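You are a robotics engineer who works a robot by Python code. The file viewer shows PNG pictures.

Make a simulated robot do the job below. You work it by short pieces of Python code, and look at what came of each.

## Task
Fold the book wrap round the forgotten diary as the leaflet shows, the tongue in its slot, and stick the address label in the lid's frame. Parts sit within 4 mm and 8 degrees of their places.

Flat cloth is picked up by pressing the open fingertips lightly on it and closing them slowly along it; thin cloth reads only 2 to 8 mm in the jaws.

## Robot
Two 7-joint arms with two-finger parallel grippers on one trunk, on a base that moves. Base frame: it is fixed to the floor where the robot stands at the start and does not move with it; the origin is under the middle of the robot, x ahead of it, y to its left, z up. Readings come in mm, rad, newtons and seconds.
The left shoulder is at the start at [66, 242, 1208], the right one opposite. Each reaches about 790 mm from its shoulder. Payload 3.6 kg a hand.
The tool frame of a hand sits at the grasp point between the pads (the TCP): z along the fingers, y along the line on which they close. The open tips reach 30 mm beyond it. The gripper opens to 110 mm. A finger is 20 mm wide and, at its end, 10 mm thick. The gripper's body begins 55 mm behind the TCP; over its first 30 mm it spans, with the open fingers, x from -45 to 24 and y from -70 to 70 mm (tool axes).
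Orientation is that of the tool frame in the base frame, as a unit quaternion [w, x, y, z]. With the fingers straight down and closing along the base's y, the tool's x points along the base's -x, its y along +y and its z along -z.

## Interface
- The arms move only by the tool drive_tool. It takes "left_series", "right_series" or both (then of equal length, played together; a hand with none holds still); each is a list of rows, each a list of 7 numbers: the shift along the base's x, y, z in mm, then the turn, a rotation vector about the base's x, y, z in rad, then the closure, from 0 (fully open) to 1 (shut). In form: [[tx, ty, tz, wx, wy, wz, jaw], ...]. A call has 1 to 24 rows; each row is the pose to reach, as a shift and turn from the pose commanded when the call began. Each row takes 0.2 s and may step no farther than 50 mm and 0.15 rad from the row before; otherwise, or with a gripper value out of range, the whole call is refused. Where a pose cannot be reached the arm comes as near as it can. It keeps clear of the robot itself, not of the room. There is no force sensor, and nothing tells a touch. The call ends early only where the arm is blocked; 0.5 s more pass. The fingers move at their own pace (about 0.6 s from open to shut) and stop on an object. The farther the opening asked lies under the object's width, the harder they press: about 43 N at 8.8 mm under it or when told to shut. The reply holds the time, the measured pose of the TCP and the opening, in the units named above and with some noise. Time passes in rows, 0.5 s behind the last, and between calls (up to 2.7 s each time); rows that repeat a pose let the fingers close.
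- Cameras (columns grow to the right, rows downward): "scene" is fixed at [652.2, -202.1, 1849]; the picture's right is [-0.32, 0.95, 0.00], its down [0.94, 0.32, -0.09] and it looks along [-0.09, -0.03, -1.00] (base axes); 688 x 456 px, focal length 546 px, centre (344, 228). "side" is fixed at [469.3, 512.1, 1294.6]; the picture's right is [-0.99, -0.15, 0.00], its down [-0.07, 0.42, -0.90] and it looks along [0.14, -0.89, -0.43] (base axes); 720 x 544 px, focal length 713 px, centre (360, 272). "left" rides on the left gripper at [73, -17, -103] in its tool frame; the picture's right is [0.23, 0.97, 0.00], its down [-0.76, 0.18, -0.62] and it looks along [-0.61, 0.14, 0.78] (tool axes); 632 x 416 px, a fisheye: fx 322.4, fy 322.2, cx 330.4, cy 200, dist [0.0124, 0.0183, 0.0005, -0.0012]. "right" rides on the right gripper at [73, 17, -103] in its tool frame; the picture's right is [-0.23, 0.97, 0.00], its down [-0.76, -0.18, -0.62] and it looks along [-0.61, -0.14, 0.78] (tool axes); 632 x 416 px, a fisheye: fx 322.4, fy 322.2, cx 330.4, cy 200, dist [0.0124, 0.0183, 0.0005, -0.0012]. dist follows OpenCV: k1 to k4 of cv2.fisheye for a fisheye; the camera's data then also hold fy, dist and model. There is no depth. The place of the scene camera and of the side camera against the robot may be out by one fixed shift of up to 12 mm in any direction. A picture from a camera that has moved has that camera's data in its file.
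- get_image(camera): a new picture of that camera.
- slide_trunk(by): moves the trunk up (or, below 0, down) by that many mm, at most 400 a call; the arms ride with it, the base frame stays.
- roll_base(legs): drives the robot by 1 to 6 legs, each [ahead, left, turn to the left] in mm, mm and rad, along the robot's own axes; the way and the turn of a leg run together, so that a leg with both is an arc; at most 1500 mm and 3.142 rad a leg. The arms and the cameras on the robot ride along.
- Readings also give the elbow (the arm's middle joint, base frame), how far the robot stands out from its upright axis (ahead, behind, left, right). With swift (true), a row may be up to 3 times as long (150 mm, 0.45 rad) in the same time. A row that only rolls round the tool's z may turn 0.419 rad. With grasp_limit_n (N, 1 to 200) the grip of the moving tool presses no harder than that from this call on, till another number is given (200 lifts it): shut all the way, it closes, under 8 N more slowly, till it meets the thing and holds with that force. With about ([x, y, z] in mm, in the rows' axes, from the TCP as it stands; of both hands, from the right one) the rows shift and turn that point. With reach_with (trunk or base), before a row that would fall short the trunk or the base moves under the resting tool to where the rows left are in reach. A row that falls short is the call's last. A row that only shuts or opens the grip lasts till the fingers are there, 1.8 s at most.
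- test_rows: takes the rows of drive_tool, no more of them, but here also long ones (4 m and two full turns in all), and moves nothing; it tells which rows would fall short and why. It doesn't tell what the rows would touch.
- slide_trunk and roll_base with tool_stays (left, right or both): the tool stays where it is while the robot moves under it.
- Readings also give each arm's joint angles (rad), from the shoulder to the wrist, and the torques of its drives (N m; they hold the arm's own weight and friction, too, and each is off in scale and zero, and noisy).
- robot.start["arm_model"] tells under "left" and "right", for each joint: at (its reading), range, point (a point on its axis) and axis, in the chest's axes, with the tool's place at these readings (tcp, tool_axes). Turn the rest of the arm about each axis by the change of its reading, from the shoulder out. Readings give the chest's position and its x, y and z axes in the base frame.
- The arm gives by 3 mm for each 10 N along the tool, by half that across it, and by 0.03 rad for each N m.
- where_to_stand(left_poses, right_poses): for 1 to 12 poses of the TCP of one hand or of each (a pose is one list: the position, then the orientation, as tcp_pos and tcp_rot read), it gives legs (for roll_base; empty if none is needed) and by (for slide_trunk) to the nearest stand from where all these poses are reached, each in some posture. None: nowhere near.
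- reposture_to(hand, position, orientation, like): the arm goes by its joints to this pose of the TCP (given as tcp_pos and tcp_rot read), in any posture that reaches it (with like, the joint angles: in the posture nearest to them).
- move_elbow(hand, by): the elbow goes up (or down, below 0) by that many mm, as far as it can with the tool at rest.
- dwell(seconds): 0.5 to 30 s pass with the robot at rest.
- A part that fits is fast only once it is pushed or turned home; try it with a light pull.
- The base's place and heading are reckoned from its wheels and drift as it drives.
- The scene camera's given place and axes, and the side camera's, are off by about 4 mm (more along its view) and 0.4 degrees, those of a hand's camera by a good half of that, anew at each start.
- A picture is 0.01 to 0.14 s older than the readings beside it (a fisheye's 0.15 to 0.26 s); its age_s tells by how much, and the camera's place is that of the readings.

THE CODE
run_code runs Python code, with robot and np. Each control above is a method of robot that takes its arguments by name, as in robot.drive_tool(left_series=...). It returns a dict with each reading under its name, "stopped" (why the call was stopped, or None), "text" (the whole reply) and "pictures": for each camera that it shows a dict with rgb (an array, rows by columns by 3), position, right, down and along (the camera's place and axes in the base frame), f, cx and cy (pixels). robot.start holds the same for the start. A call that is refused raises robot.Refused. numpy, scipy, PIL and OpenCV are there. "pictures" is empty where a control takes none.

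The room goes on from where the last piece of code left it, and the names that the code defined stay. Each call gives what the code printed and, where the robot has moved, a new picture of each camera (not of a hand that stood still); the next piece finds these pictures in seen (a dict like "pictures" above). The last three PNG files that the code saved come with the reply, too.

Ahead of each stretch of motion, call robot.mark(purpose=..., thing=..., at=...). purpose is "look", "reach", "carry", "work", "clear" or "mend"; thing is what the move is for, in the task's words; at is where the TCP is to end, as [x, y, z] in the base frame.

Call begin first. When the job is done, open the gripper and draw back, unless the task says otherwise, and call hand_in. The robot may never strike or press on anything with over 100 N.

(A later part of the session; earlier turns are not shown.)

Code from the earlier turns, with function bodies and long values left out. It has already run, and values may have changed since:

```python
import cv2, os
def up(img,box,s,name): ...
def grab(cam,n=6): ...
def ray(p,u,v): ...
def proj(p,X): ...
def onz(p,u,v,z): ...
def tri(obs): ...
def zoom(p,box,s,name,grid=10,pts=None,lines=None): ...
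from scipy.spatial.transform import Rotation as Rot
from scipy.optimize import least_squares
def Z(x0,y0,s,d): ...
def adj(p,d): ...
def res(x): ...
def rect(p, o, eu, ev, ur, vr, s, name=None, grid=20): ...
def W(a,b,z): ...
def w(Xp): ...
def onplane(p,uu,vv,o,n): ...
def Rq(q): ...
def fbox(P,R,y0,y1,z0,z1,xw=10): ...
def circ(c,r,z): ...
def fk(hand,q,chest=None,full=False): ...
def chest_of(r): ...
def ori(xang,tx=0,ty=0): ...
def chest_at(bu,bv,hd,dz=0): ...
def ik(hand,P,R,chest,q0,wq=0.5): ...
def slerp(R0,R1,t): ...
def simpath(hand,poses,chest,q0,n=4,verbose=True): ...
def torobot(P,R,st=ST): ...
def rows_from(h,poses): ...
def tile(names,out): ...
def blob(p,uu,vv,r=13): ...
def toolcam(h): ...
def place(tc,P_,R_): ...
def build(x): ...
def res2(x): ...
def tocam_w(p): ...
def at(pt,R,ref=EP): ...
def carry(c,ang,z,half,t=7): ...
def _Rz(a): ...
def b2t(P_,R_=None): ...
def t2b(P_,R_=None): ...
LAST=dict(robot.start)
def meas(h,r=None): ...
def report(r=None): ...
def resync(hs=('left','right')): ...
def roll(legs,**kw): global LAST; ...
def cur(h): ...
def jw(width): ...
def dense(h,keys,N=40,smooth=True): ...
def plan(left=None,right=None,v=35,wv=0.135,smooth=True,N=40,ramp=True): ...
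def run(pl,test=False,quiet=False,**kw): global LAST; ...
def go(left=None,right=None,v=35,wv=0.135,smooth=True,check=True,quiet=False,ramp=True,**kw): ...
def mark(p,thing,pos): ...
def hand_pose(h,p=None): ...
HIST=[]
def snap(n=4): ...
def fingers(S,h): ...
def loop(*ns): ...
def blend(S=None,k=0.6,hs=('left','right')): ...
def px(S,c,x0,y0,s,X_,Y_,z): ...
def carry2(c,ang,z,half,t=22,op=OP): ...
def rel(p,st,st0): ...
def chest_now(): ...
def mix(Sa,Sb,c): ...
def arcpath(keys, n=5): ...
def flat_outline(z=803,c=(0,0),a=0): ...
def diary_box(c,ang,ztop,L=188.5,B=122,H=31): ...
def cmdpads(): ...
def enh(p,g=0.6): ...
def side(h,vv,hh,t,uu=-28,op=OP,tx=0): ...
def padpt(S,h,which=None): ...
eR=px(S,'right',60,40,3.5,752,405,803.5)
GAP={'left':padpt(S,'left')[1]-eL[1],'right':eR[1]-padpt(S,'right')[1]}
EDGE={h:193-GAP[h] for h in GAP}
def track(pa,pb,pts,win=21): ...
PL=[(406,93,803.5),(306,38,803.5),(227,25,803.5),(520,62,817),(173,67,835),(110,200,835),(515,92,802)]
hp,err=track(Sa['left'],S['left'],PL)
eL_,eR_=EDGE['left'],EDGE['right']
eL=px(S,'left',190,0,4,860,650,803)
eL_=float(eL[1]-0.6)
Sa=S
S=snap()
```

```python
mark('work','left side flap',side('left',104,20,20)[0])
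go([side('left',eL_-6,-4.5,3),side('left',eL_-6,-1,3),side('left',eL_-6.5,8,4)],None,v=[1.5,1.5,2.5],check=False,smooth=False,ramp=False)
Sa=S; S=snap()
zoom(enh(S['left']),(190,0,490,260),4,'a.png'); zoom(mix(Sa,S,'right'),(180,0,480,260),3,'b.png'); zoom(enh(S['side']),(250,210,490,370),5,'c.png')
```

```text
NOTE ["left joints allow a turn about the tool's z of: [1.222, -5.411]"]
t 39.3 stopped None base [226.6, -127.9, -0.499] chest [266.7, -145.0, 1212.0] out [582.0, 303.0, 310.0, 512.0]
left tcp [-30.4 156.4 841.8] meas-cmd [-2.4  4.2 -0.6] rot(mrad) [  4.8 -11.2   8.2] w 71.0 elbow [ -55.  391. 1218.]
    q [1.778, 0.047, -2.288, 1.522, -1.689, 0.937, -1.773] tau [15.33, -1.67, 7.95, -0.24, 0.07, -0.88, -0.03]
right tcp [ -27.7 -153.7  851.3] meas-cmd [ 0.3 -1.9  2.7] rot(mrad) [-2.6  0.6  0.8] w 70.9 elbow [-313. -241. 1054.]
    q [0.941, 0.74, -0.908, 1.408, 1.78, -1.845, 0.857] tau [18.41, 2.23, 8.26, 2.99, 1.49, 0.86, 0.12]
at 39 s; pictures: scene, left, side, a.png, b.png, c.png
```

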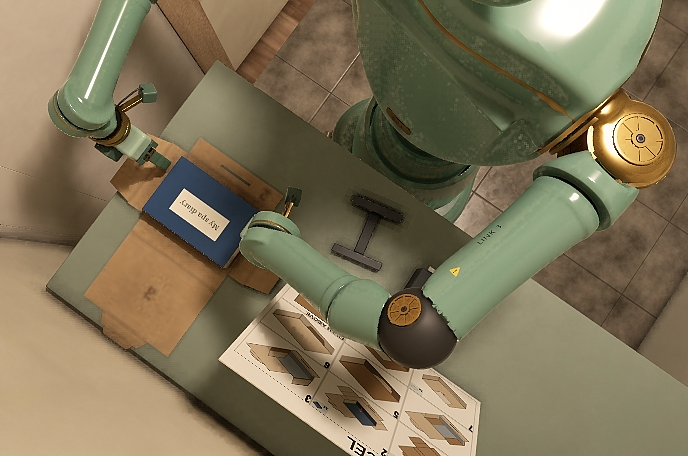

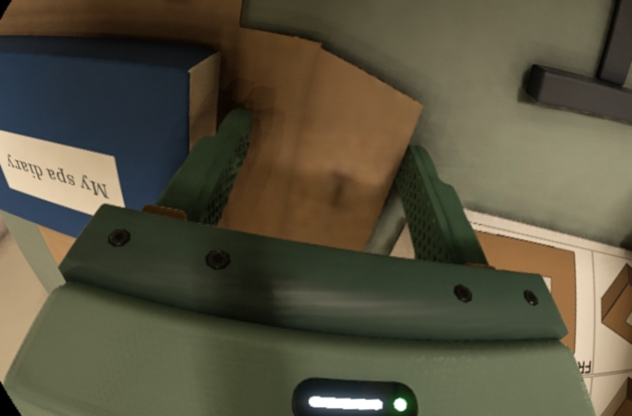

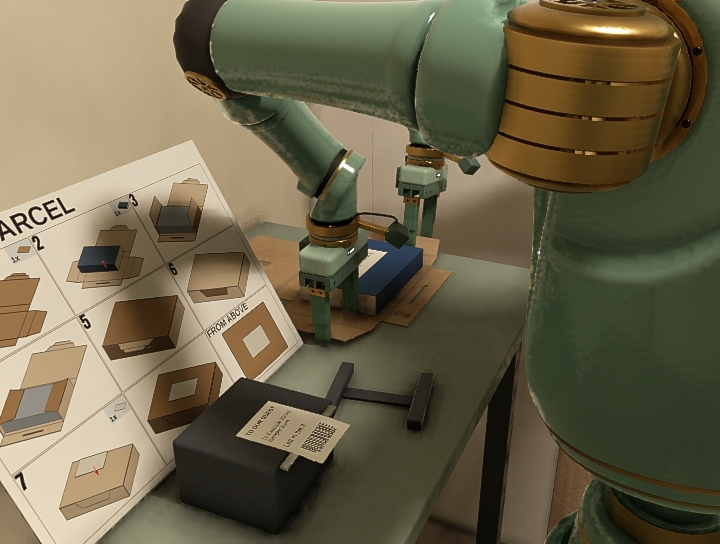

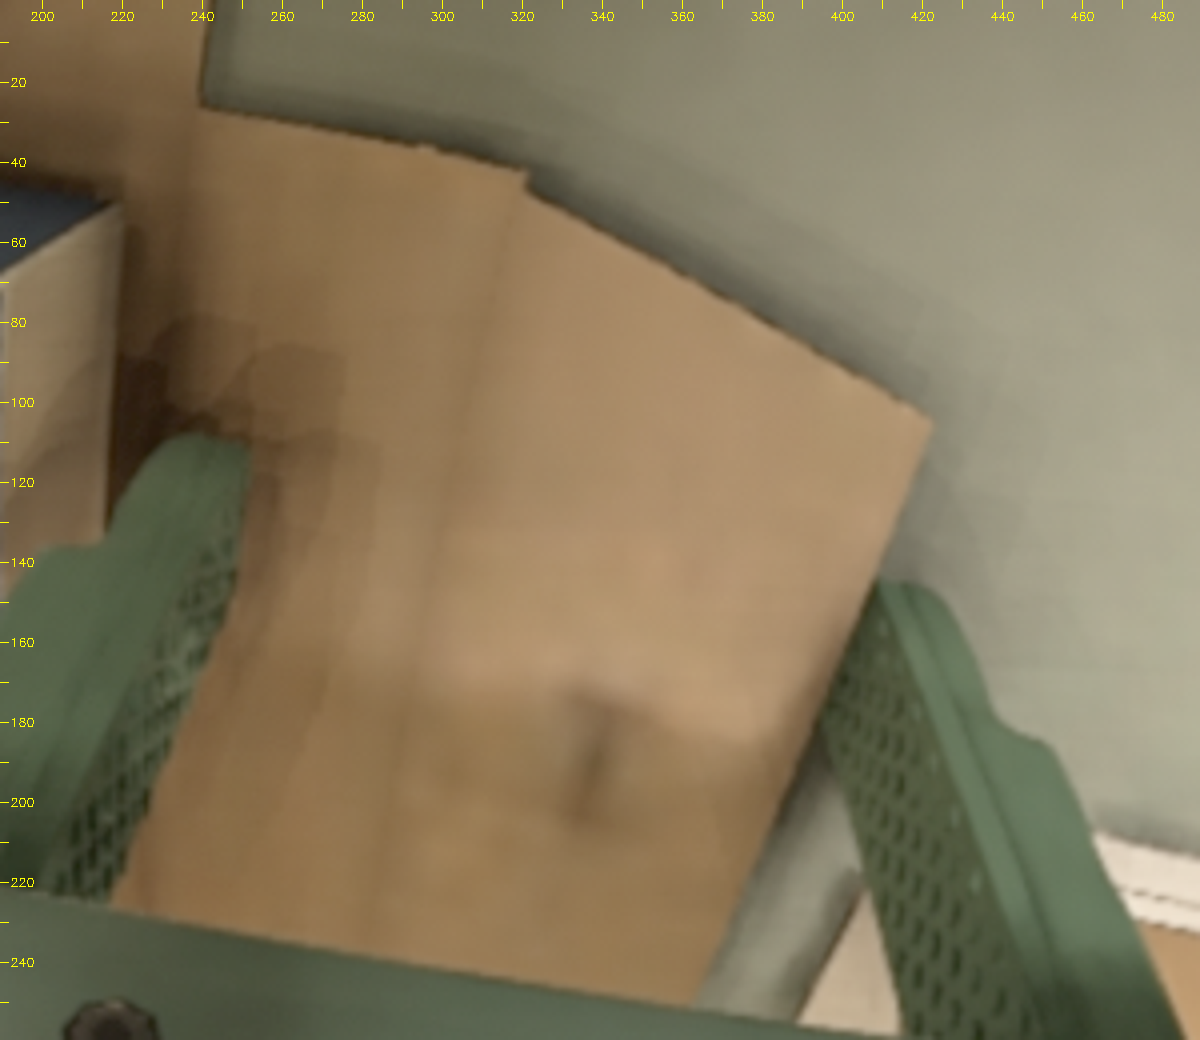

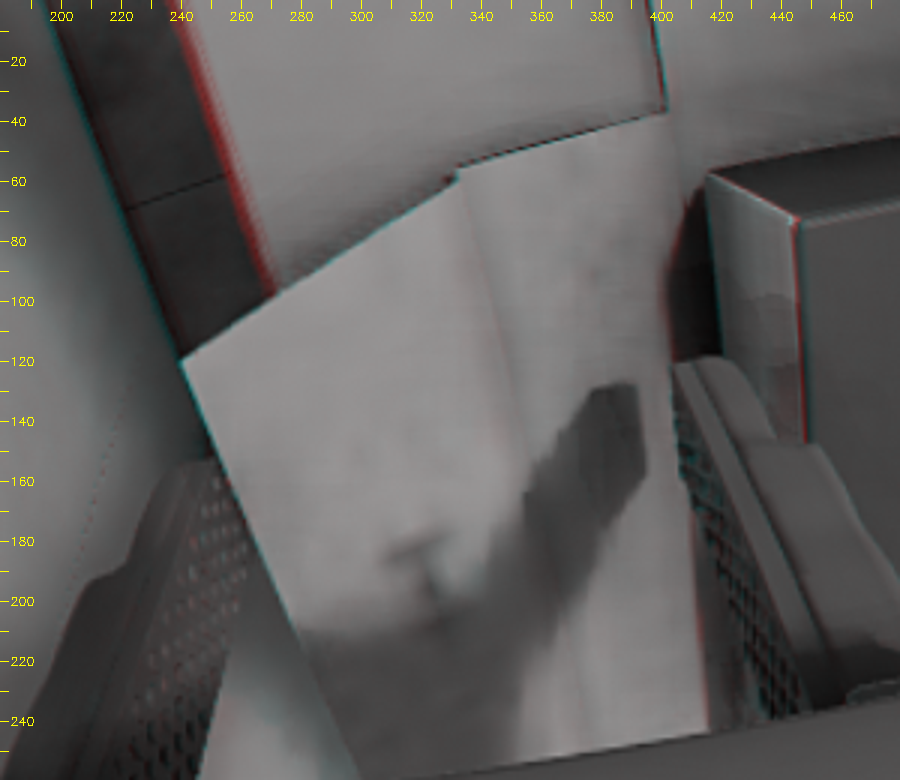

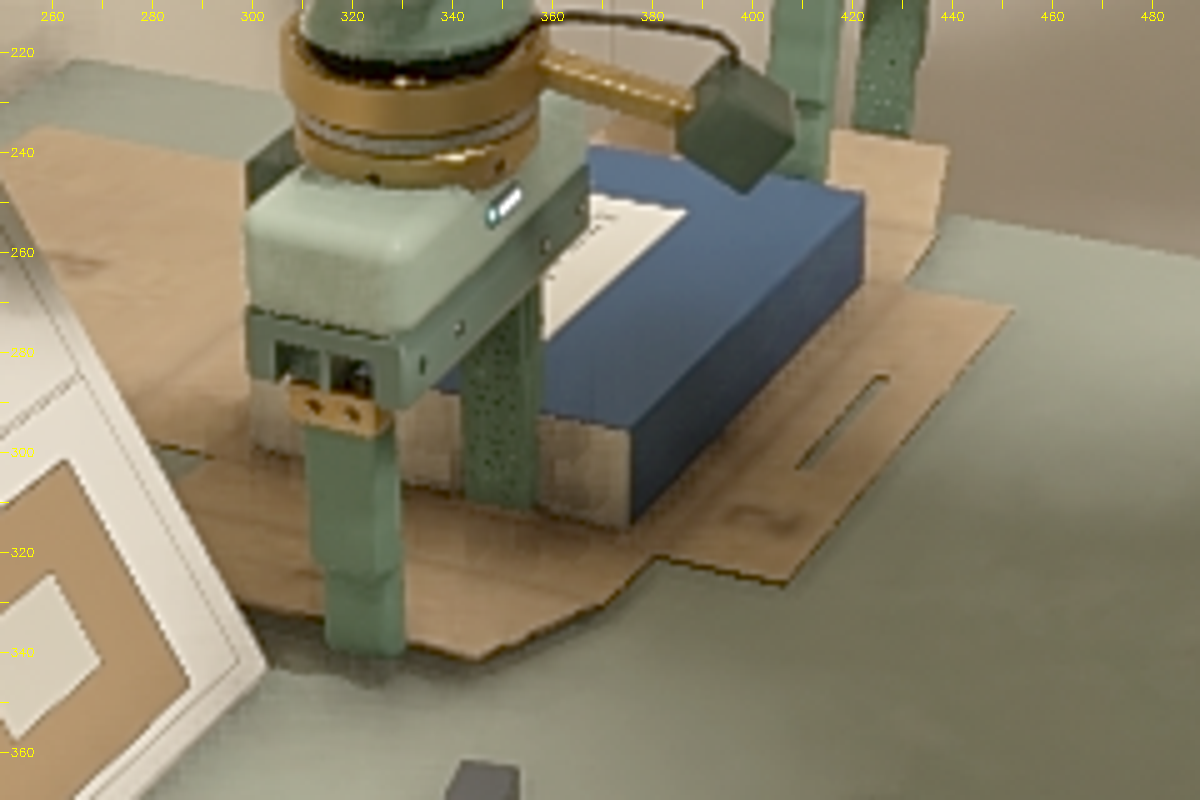

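```python
VC=1.5
def both(keys,uu=-28):
    return [side('left',k[0]+VC,k[1],k[2],uu,*k[3:]) for k in keys],[side('right',k[0]-VC,k[1],k[2],uu,*k[3:]) for k in keys]
keys=[(180.3,21,12),(175.5,32,17),(169.5,42,23),(160,53,27),(151,46,28),(139,30,28),(120,27,26),(101.5,26,24)]
Lk,Rk=both(keys)
simpath('right',[p[:2] for p in Rk[2::2]],chest_now(),LAST['right_joint angles'],n=2);
mark('work','side flaps of the book wrap',Lk[-1][0])
go(Lk,Rk,v=[12,14,14,14,9,9,9,8],wv=0.06)
S=snap()
zoom(enh(S['side']),(250,190,490,350),5,'c.png')
```

```text
right [ -28.  -147.5  885.3] err 0.0  0.95  0.77 -0.83  1.36  2.03 -1.87  0.78 elbow [-316. -247. 1062.]
right [ -28.  -132.7  890.9] err 0.0  0.94  0.76 -0.81  1.36  2.10 -1.86  0.76 elbow [-317. -245. 1059.]
right [ -28.  -100.2  871.3] err 0.0  0.91  0.72 -0.84  1.41  1.99 -1.80  0.82 elbow [-313. -234. 1046.]
test 16 rows: every row is in reach
NOTE ["left joints allow a turn about the tool's z of: [1.222, -5.411]", "right joints allow a turn about the tool's z of: [2.269, -4.014]"]
t 42.9 stopped None base [226.6, -127.8, -0.499] chest [266.7, -145.0, 1211.9] out [577.0, 303.0, 321.0, 505.0]
left tcp [-29.8  84.9 872. ] meas-cmd [-1.8  1.6  2.4] rot(mrad) [ 0.2 -5.   4.6] w 70.8 elbow [ -52.  407. 1198.]
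    q [1.71, 0.112, -2.133, 1.529, -1.745, 0.691, -1.682] tau [15.47, -0.58, 8.25, -0.88, -0.07, -0.8, -0.07]
right tcp [-27.7 -79.6 870.6] meas-cmd [0.3 0.6 1. ] rot(mrad) [2.4 0.6 7.7] w 70.7 elbow [-307. -232. 1046.]
    q [0.925, 0.703, -0.883, 1.473, 1.953, -1.789, 0.89] tau [18.5, 2.41, 9.08, 2.6, 1.22, 0.65, 0.0]
at 43 s; pictures: scene, right, left, side, c.png
```

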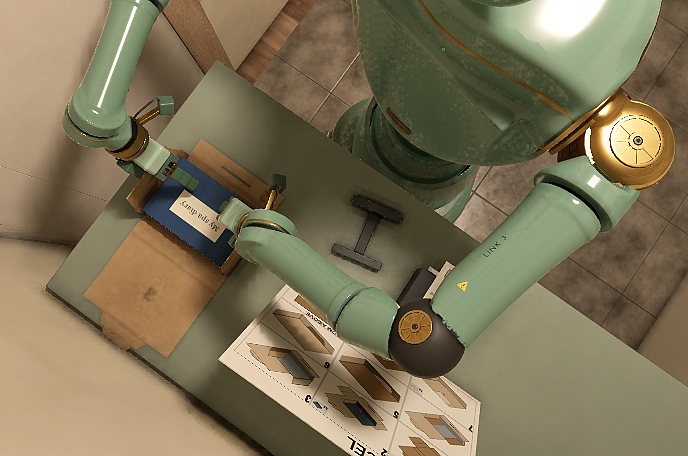

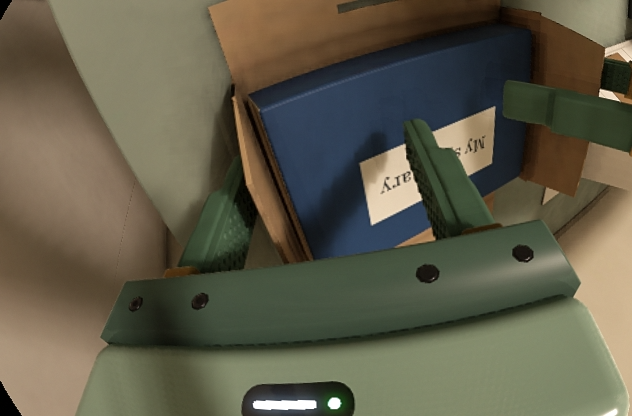

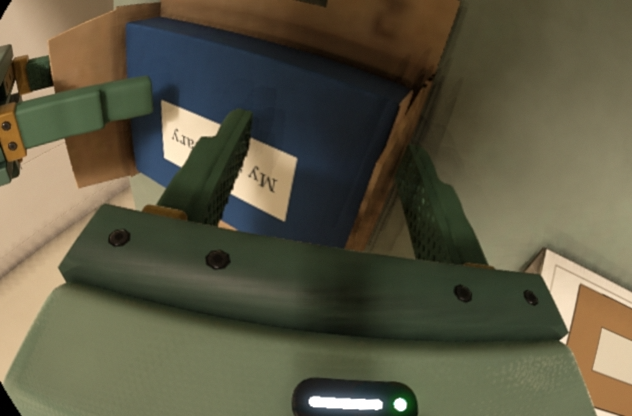

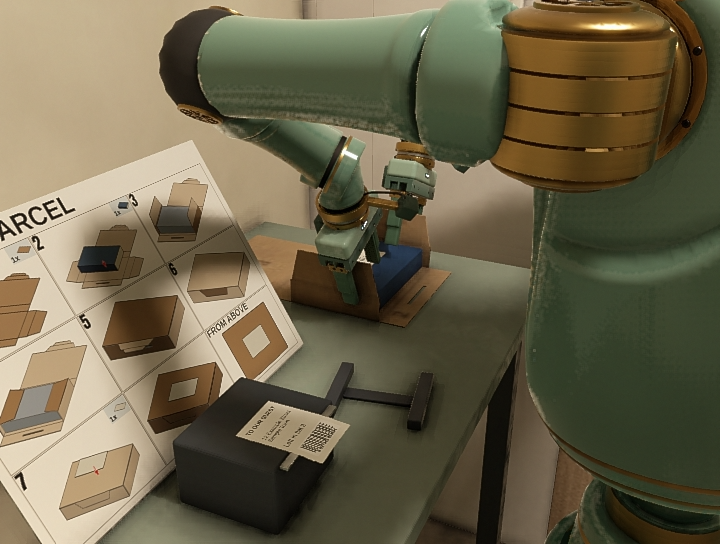

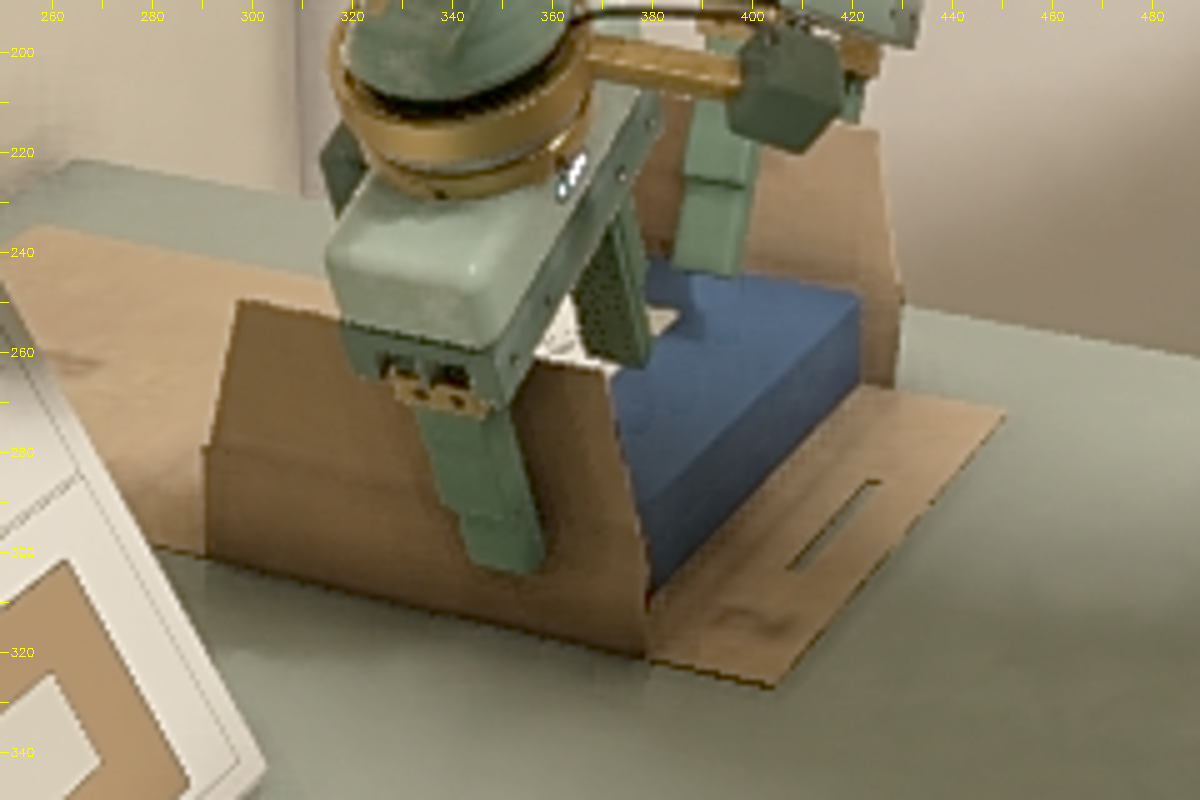

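```python
ZW=803.
def chain(p0,angs,lens):
    pts=[np.array(p0,float)]; a=0
    for t,l in zip(angs,lens):
        a+=np.radians(t); pts.append(pts[-1]+l*np.array([np.cos(a),np.sin(a)]))
    return pts
DIM=dict(side=(36.5,49.5),front=38.6,back=(39.5,149,21,16),uf=-72.7,ub=73.5,vs=100.)
def model(c=(0,0),yaw=0,L=(0,0),R=(0,0),F=0,B=(0,0,0,0),parts='bLRFB'):
    Rz=_Rz(np.radians(yaw)); T=lambda a,b,z:Rz@np.array([a,b,z])+[c[0],c[1],ZW]
    uf,ub,vs=DIM['uf'],DIM['ub'],DIM['vs']; out=[]
    if 'b' in parts: out.append([T(uf,vs,0),T(uf,-vs,0),T(ub,-vs,0),T(ub,vs,0),T(uf,vs,0)])
    for s,A,k in((1,L,'L'),(-1,R,'R')):
        if k not in parts: continue
        p=chain((vs,0),A,DIM['side']); Q=lambda uu,i:T(uu,s*p[i][0],p[i][1])
        out+= [[Q(-71.7,0),Q(-71.7,1),Q(71.7,1),Q(71.7,0)],[Q(-70,1),Q(-57.5,2),Q(57.5,2),Q(70,1)]]
    if 'F' in parts:
        a=np.radians(F); Q=lambda d,vv:T(uf-d*np.cos(a),vv,d*np.sin(a))
        out+=[[Q(0,99.3),Q(DIM['front'],99.3),Q(DIM['front'],-99.3),Q(0,-99.3)],[Q(14.8,34),Q(19.8,34),Q(19.8,-34),Q(14.8,-34),Q(14.8,34)]]
    if 'B' in parts:
        p=chain((ub,0),B,DIM['back']); Q=lambda i,vv:T(p[i][0],vv,p[i][1])
        out+=[[Q(0,99.3),Q(1,99.3),Q(1,-99.3),Q(0,-99.3)],[Q(1,99.3),Q(2,99.3),Q(2,-99.3),Q(1,-99.3)],[Q(2,52),Q(3,42),Q(3,-42),Q(2,-52)],[Q(3,32),Q(4,25),Q(4,-25),Q(3,-32)]]
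    return out
def onu(p,uu,vv,u0): return onplane(p,uu,vv,np.array([u0,0,0.]),np.array([1.,0,0]))
def onv(p,uu,vv,v0): return onplane(p,uu,vv,np.array([0,v0,0.]),np.array([0,1.,0]))
print('side fwL',onz(S['side'],404.3,326.6,803),'fwR',onz(S['side'],450.5,271.8,803))
print('L tipF',tri([(S['side'],371,263.5),(S['right'],603,46)]),'L tipB',tri([(S['side'],297,249.5),(S['right'],576.5,194.5)]))
print('R tipF',tri([(S['side'],425,215.5),(S['left'],48.5,39.5)]))
Ls=model((3,1),0,(90,5),(90,5))+diary_box((4,0),-90,835.5)[:1]
zoom(enh(S['right']),(180,0,632,280),3,'a.png',lines=Ls); zoom(enh(S['left']),(20,0,480,280),3,'b.png',lines=Ls)
```

```text
side fwL [-108.5  102.1  803. ] fwR [-108.2  -96.4  803. ]
L tipF (array([-56.1,  99.3, 887.8]), [array([0.3, 0.2]), array([0.4, 0.8])]) L tipB (array([ 58.1, 104.2, 889.2]), [array([0.3, 0.5]), array([0.5, 0.9])])
R tipF (array([ -50.5, -124.2,  880.6]), [array([0. , 0.5]), array([-1.1,  0.4])])
at 43 s; pictures: a.png, b.png
```

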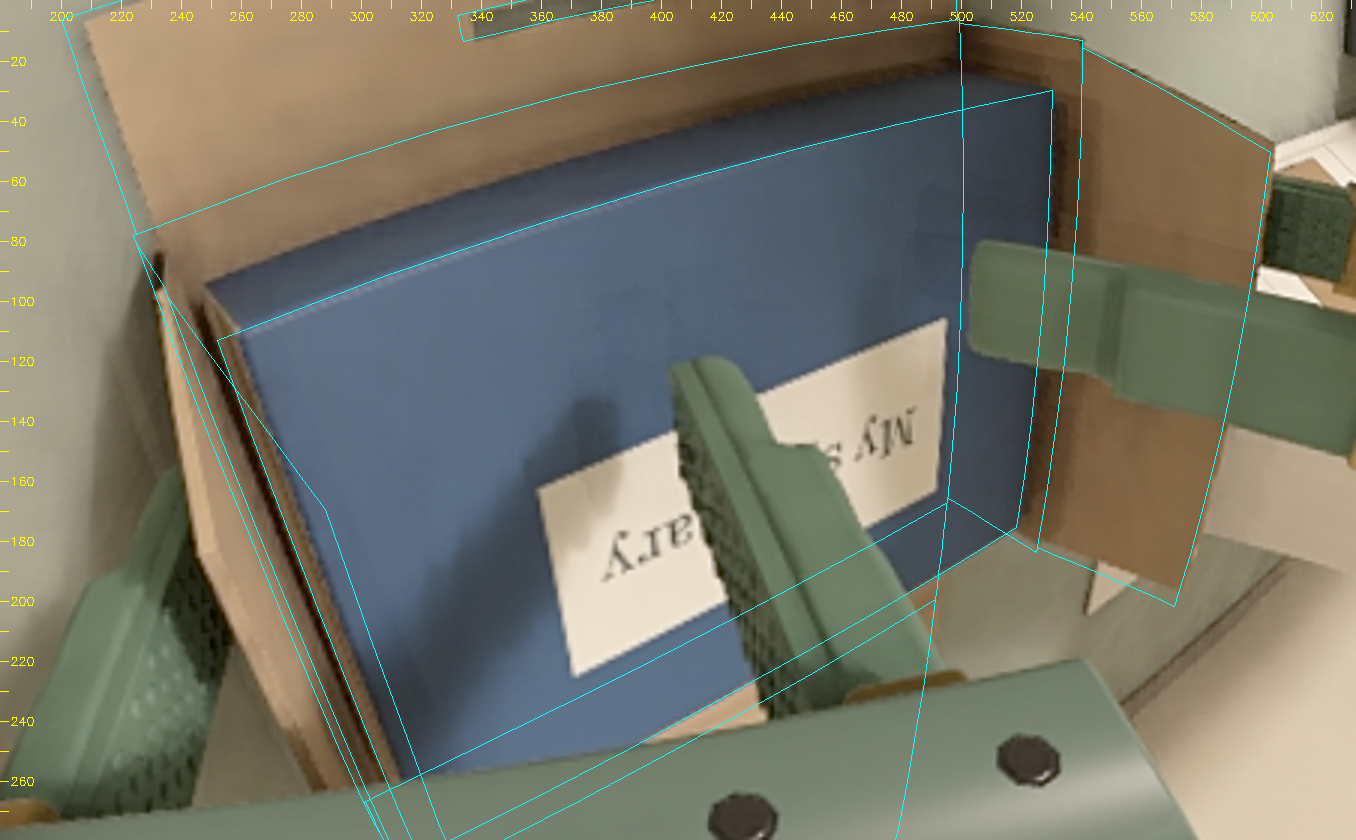

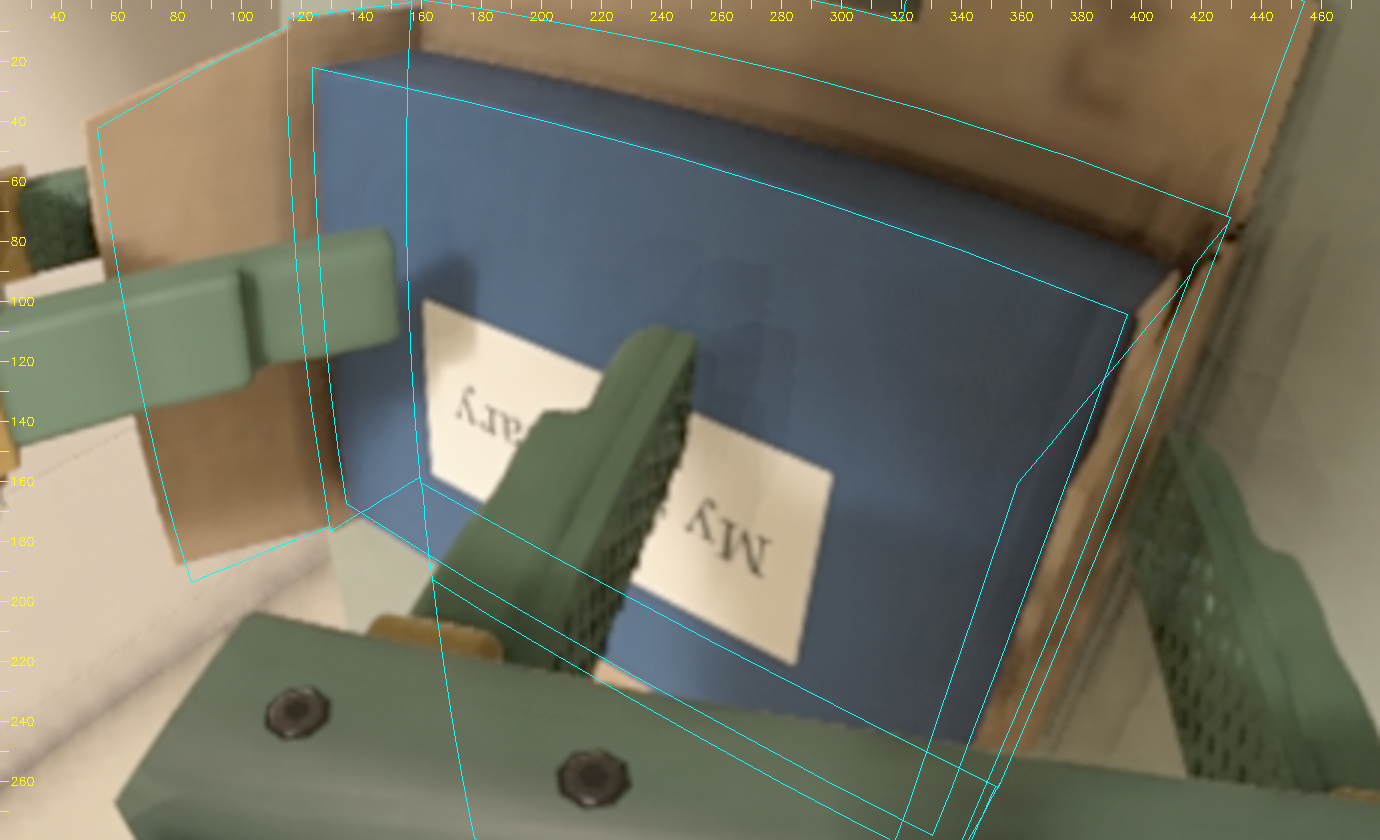

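```python
VC=2.5
Lk,Rk=both([(110,25,24),(121,23,24)])
go(Lk,Rk,v=8,check=False)
S=snap()
Ls=model((3,2),0,(50,0),(50,0),parts='LR')
zoom(enh(S['right']),(100,0,632,280),2.6,'a.png',lines=Ls); zoom(enh(S['left']),(20,0,550,280),2.6,'b.png',lines=Ls); zoom(enh(S['side']),(250,190,490,350),5,'c.png',lines=Ls)
```

```text
NOTE ["left joints allow a turn about the tool's z of: [1.396, -5.411]", "right joints allow a turn about the tool's z of: [2.269, -4.014]"]
t 44.1 stopped None base [226.6, -127.9, -0.499] chest [266.9, -145.0, 1212.0] out [582.0, 303.0, 339.0, 509.0]
left tcp [-28.4 105.8 868. ] meas-cmd [-0.4  2.1  1.4] rot(mrad) [-1.4 -7.2  5.1] w 70.9 elbow [ -48.  428. 1200.]
    q [1.717, 0.168, -2.15, 1.587, -1.777, 0.667, -1.662] tau [14.54, -1.25, 6.97, 0.37, 0.1, -0.41, -0.02]
right tcp [-28.8 -97.3 867.4] meas-cmd [-0.8  1.4  0.8] rot(mrad) [ 6.5 -0.4  5.5] w 70.6 elbow [-310. -234. 1045.]
    q [0.92, 0.721, -0.867, 1.433, 1.97, -1.792, 0.833] tau [19.51, 3.94, 8.69, 2.48, 0.51, 0.33, 0.11]
at 44 s; pictures: scene, right, left, side, a.png, b.png, c.png
```

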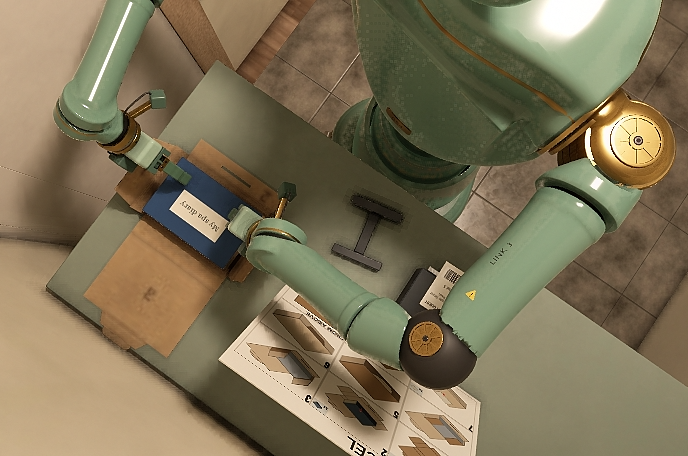

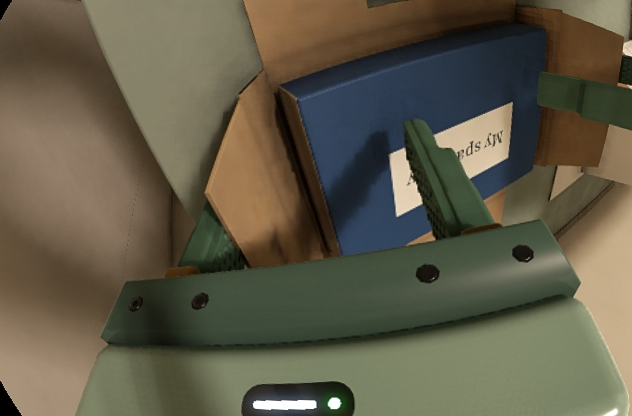

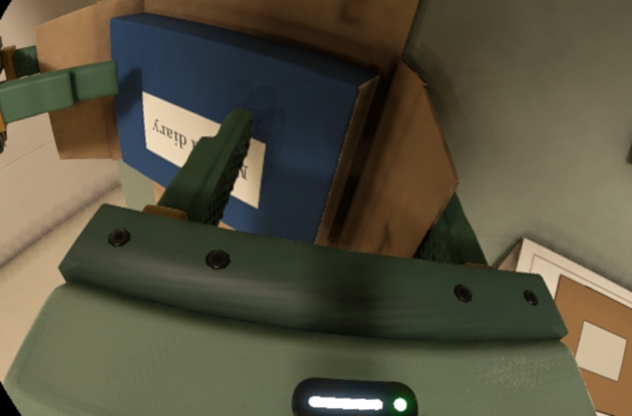

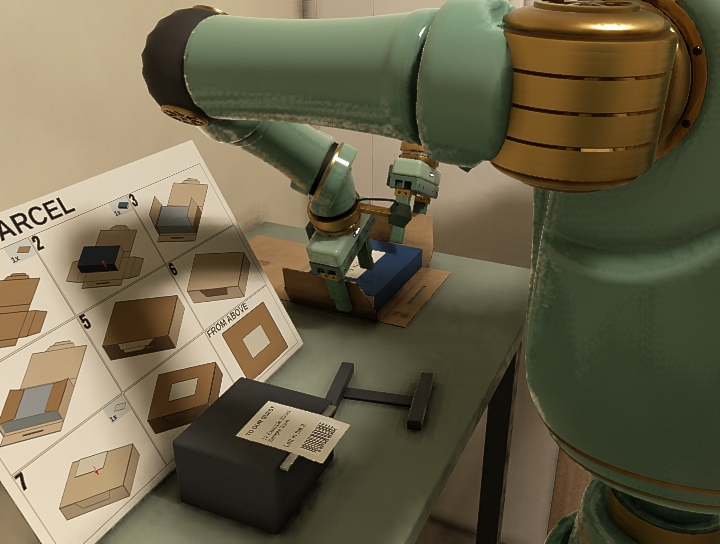

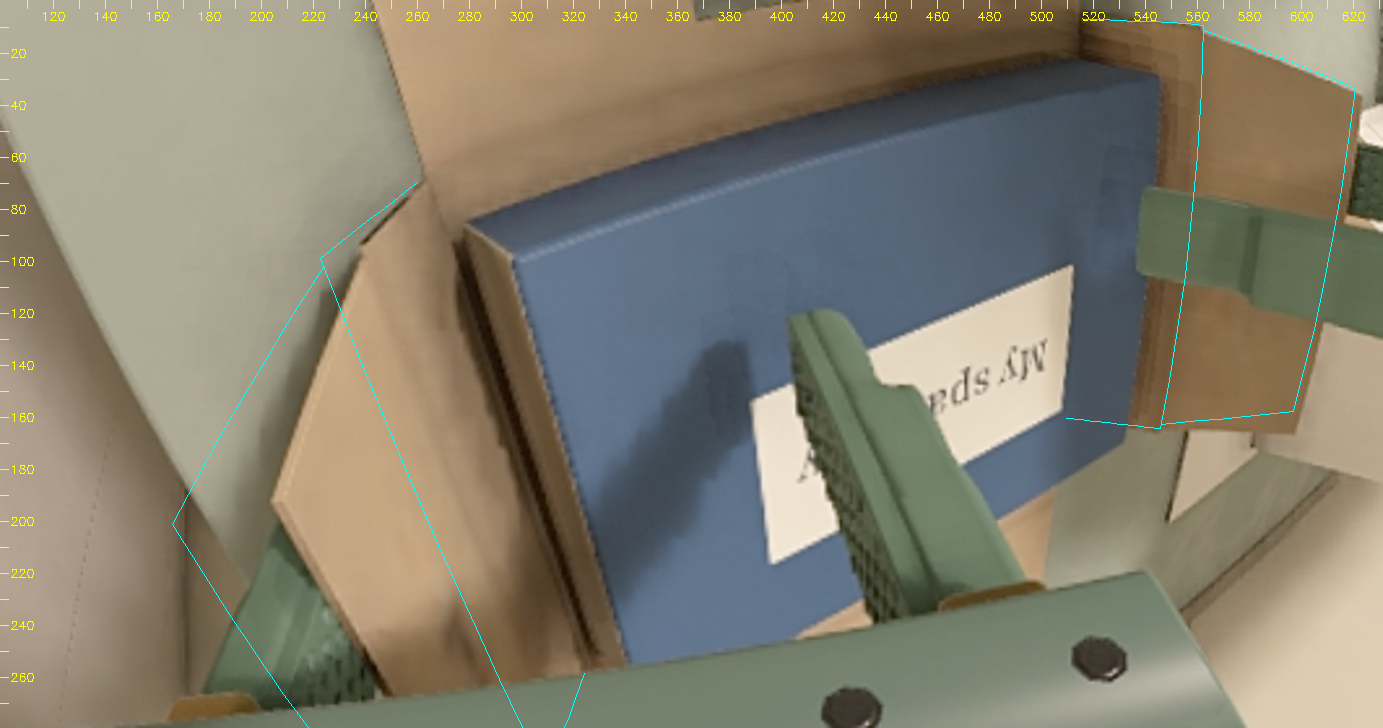

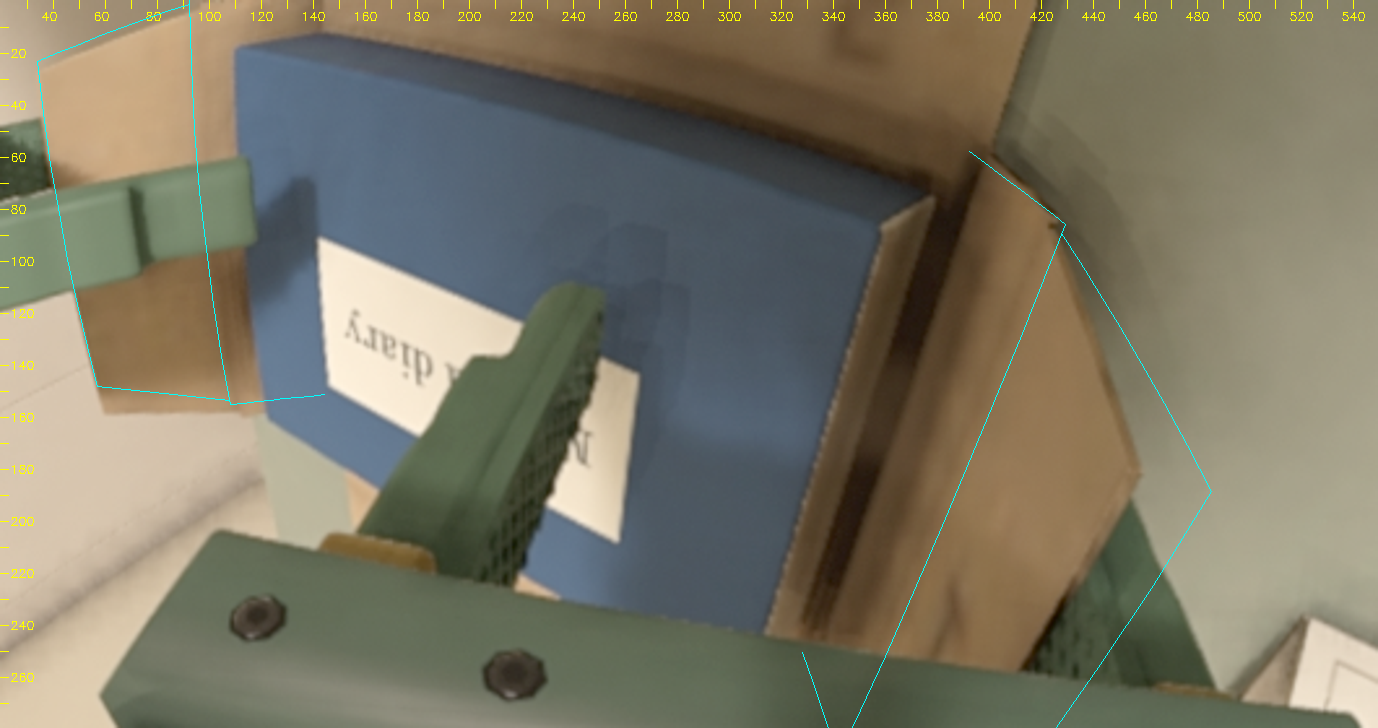

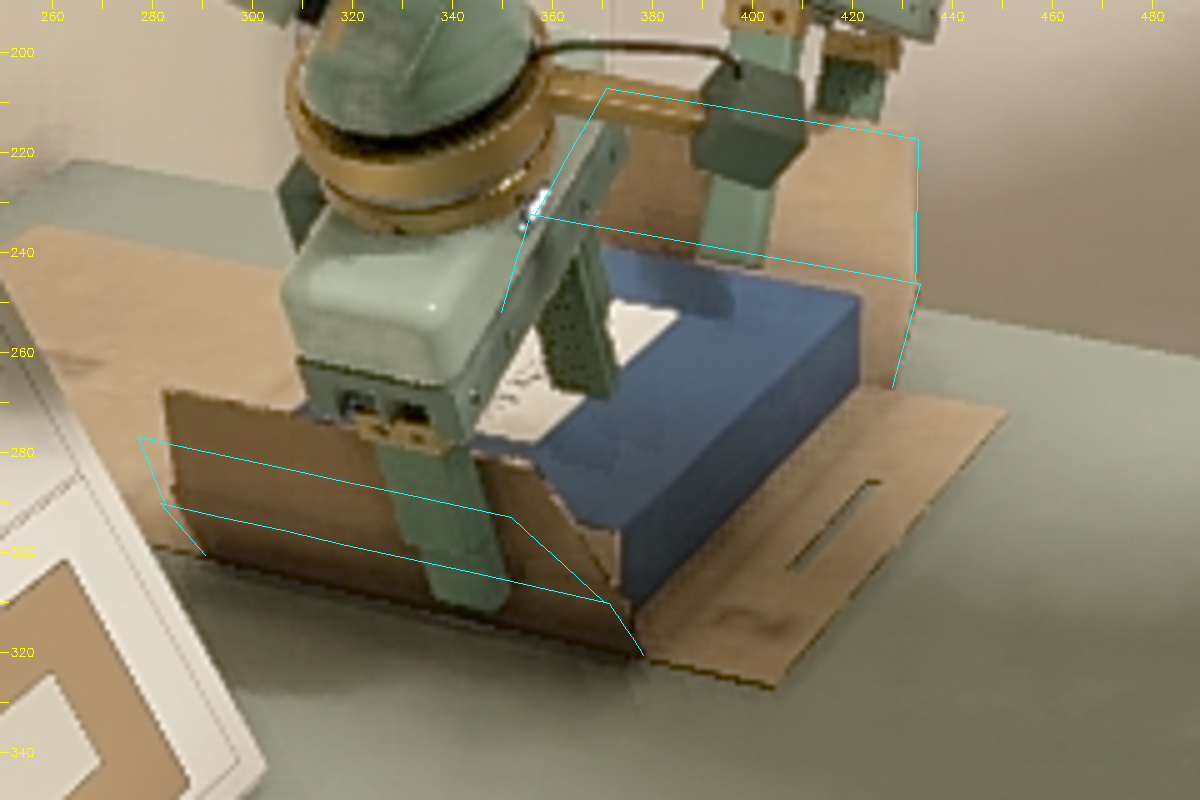

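```python
Lk,Rk=both([(133,36,24),(148,52,24)])
go(Lk,Rk,v=14,check=False)
S=snap()
def flapfit(S,c,uv,s,u0,vc):
    q=onu(S[c],*uv,u0); return q,np.degrees(np.arctan2(q[2]-ZW,s*(q[1]-vc)-100)),np.hypot(q[2]-ZW,s*(q[1]-vc)-100)
Ls=model((3,3),0,(59,0),(59,0),parts='LR')
zoom(enh(S['right']),(100,0,632,280),2.6,'a.png',lines=Ls); zoom(enh(S['left']),(20,0,550,280),2.6,'b.png',lines=Ls); zoom(enh(S['side']),(250,190,490,350),5,'c.png',lines=Ls)
```

```text
NOTE ["left joints allow a turn about the tool's z of: [1.396, -5.411]", "right joints allow a turn about the tool's z of: [2.269, -4.189]"]
t 45.4 stopped None base [226.6, -127.9, -0.499] chest [266.8, -145.0, 1212.0] out [587.0, 303.0, 368.0, 521.0]
left tcp [-29.6 130.9 897.4] meas-cmd [-1.6  0.2  1.8] rot(mrad) [-1.4 -7.2  5.1] w 70.9 elbow [ -48.  456. 1224.]
    q [1.794, 0.262, -2.15, 1.71, -1.775, 0.686, -1.66] tau [14.59, -0.69, 7.44, -0.4, 0.03, -0.32, -0.09]
right tcp [ -28.1 -124.7  897.3] meas-cmd [-0.1  1.   1.7] rot(mrad) [ 4.5 -0.7  5.4] w 70.6 elbow [-314. -248. 1065.]
    q [0.974, 0.775, -0.859, 1.428, 2.063, -1.862, 0.838] tau [19.65, 4.08, 8.91, 2.26, 0.59, 0.3, 0.03]
at 45 s; pictures: scene, right, left, side, a.png, b.png, c.png
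```

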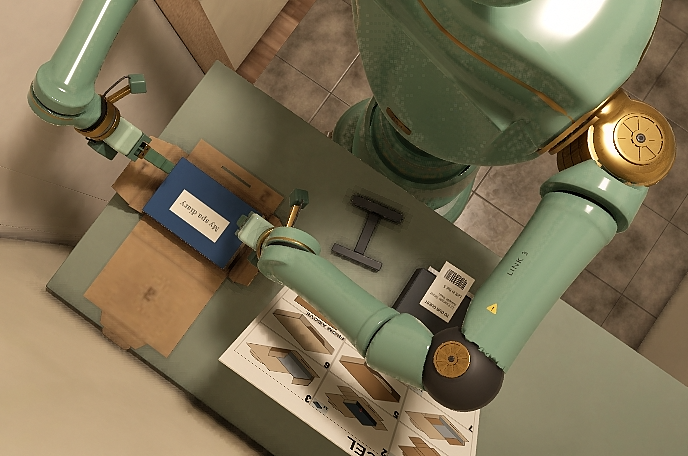

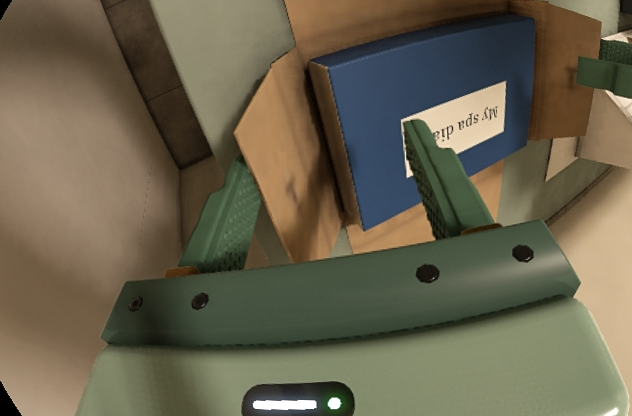

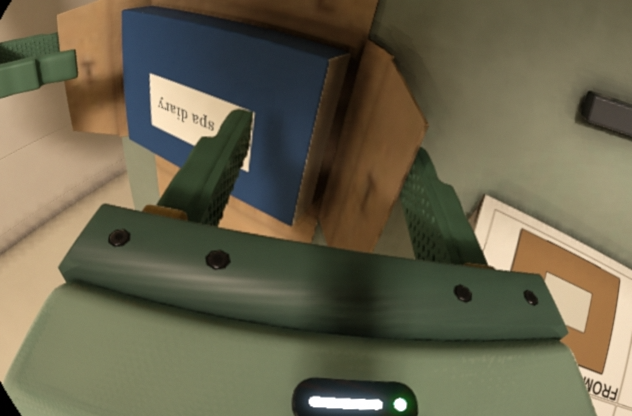

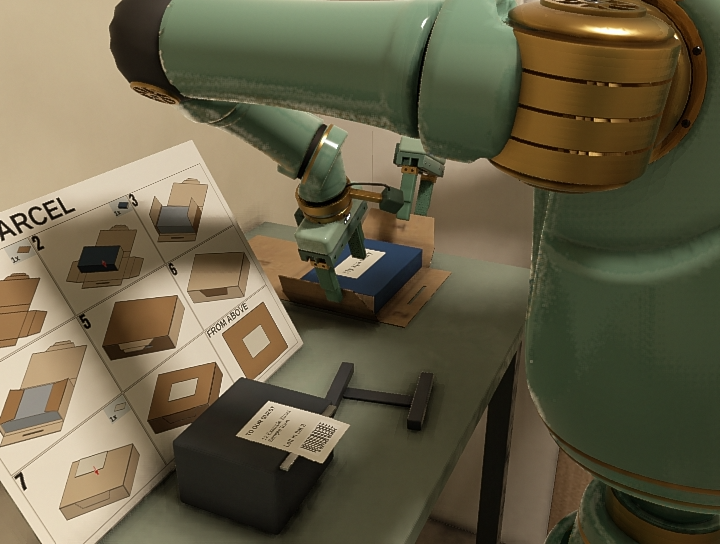

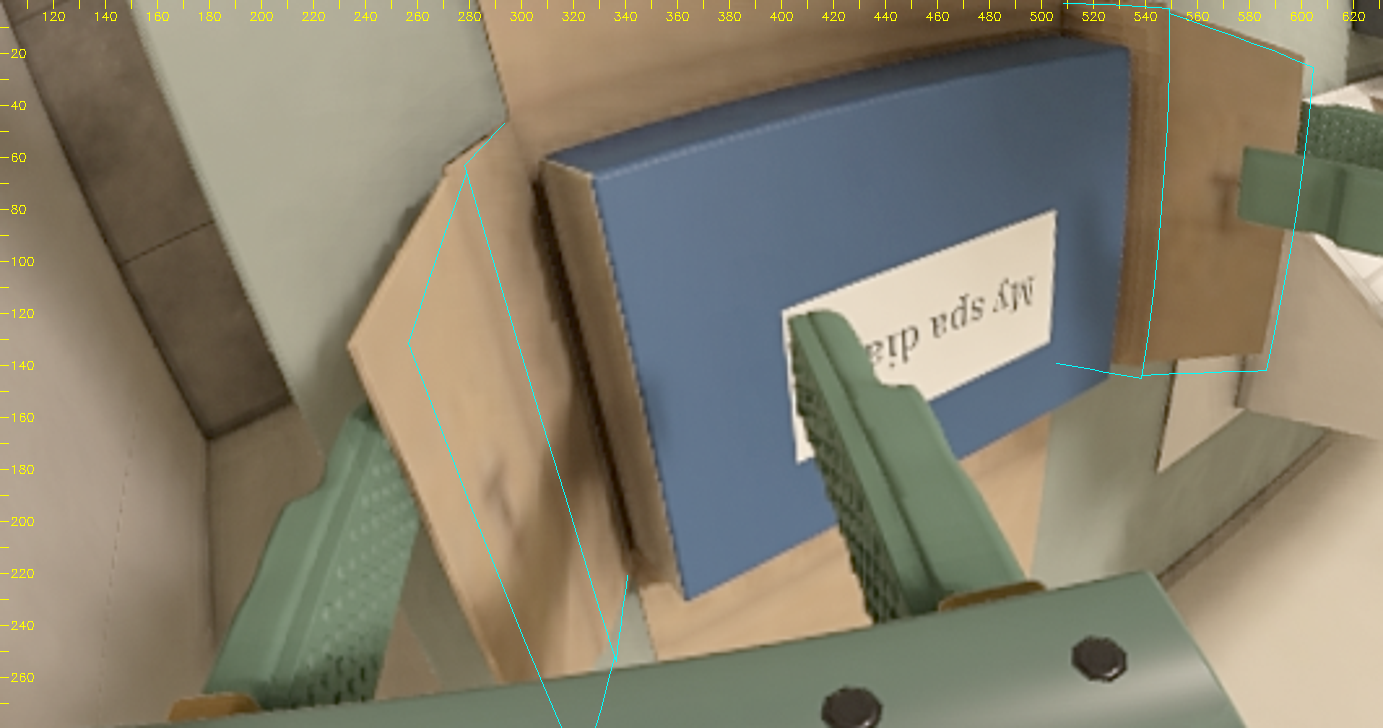

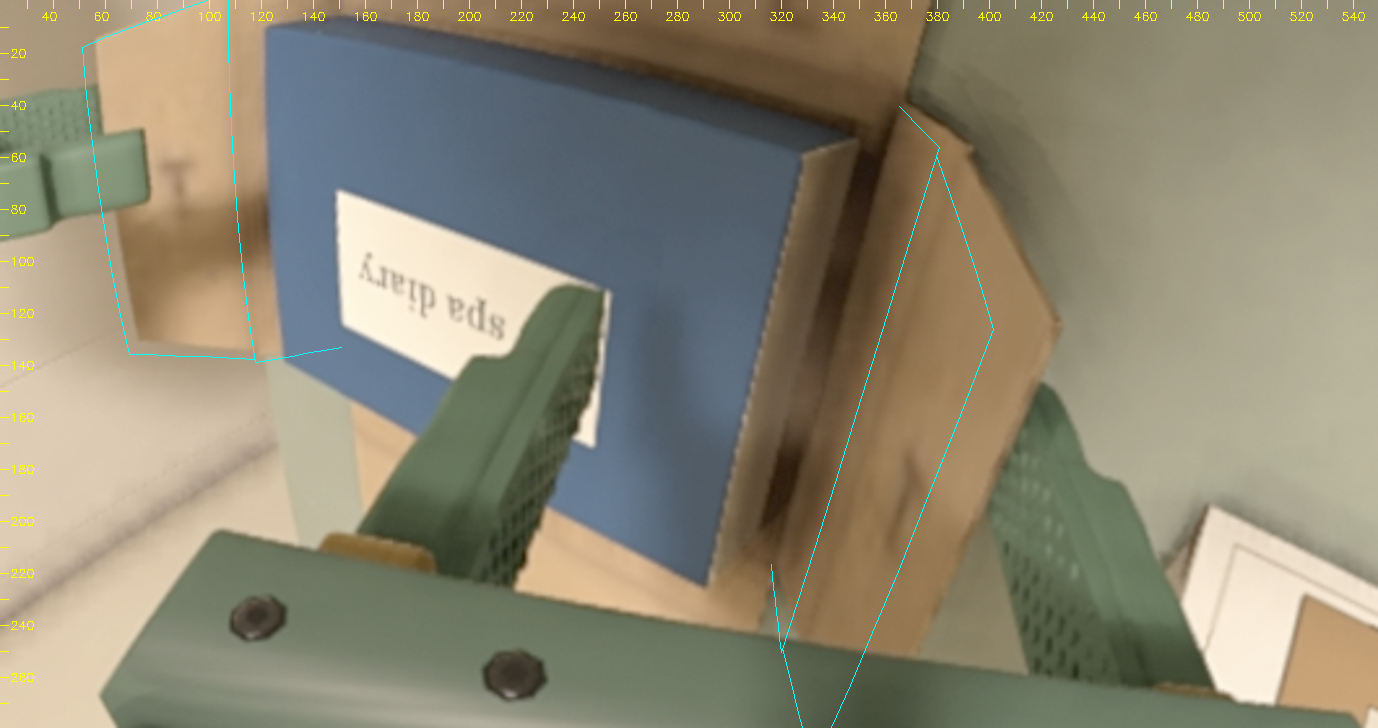

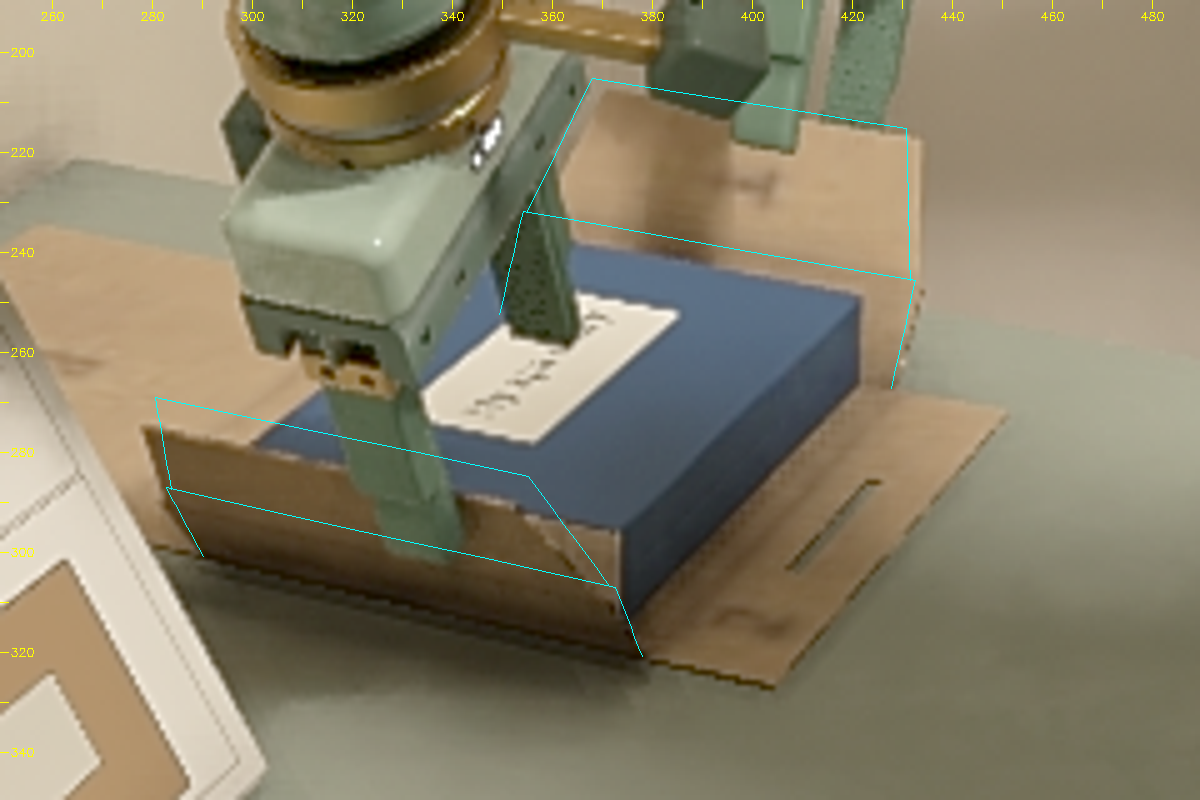

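```python
def fitside(S,c,s,notch,crease,tip):
    n=onz(S[c],*notch,ZW); 
    def f(a):
        p=chain((0,0),a[:2],DIM['side']); 
        A=n+[0,s*p[1][0],p[1][1]]; B=n+[14.2,s*p[2][0],p[2][1]]
        return np.concatenate([proj(S[c],A)[0]-crease,proj(S[c],B)[0]-tip])
    r=least_squares(f,[50,5]); return n,r.x,r.fun
print(fitside(S,'right',-1,(295,47),(270.5,64.3),(233.2,132.8)))
print(fitside(S,'left',1,(368.3,39),(393.5,56.6),(427.8,124.7)))
Sp=HIST[-2]
print(fitside(Sp,'right',-1,(263,68.5),(238,93.5),(204.3,192)))
print(fitside(Sp,'left',1,(401,58),(427,85.5),(458.3,182)))
```

```text
(array([-68.4, -96.1, 803. ]), array([50.8,  0.3]), array([0.1, 0.6, 0.4, 2.7]))
(array([-70.1, 104.4, 803. ]), array([51.,  3.]), array([ 0. ,  0.3, -0.6,  3.6]))
(array([-68.8, -96.5, 803. ]), array([59.6,  1.3]), array([0.1, 0.8, 0.6, 4.3]))
(array([-70.2, 106.1, 803. ]), array([59.2,  4.2]), array([ 0.8, -2.2, -0.7,  3.1]))
at 45 s; pictures: none, as the robot has not moved
```

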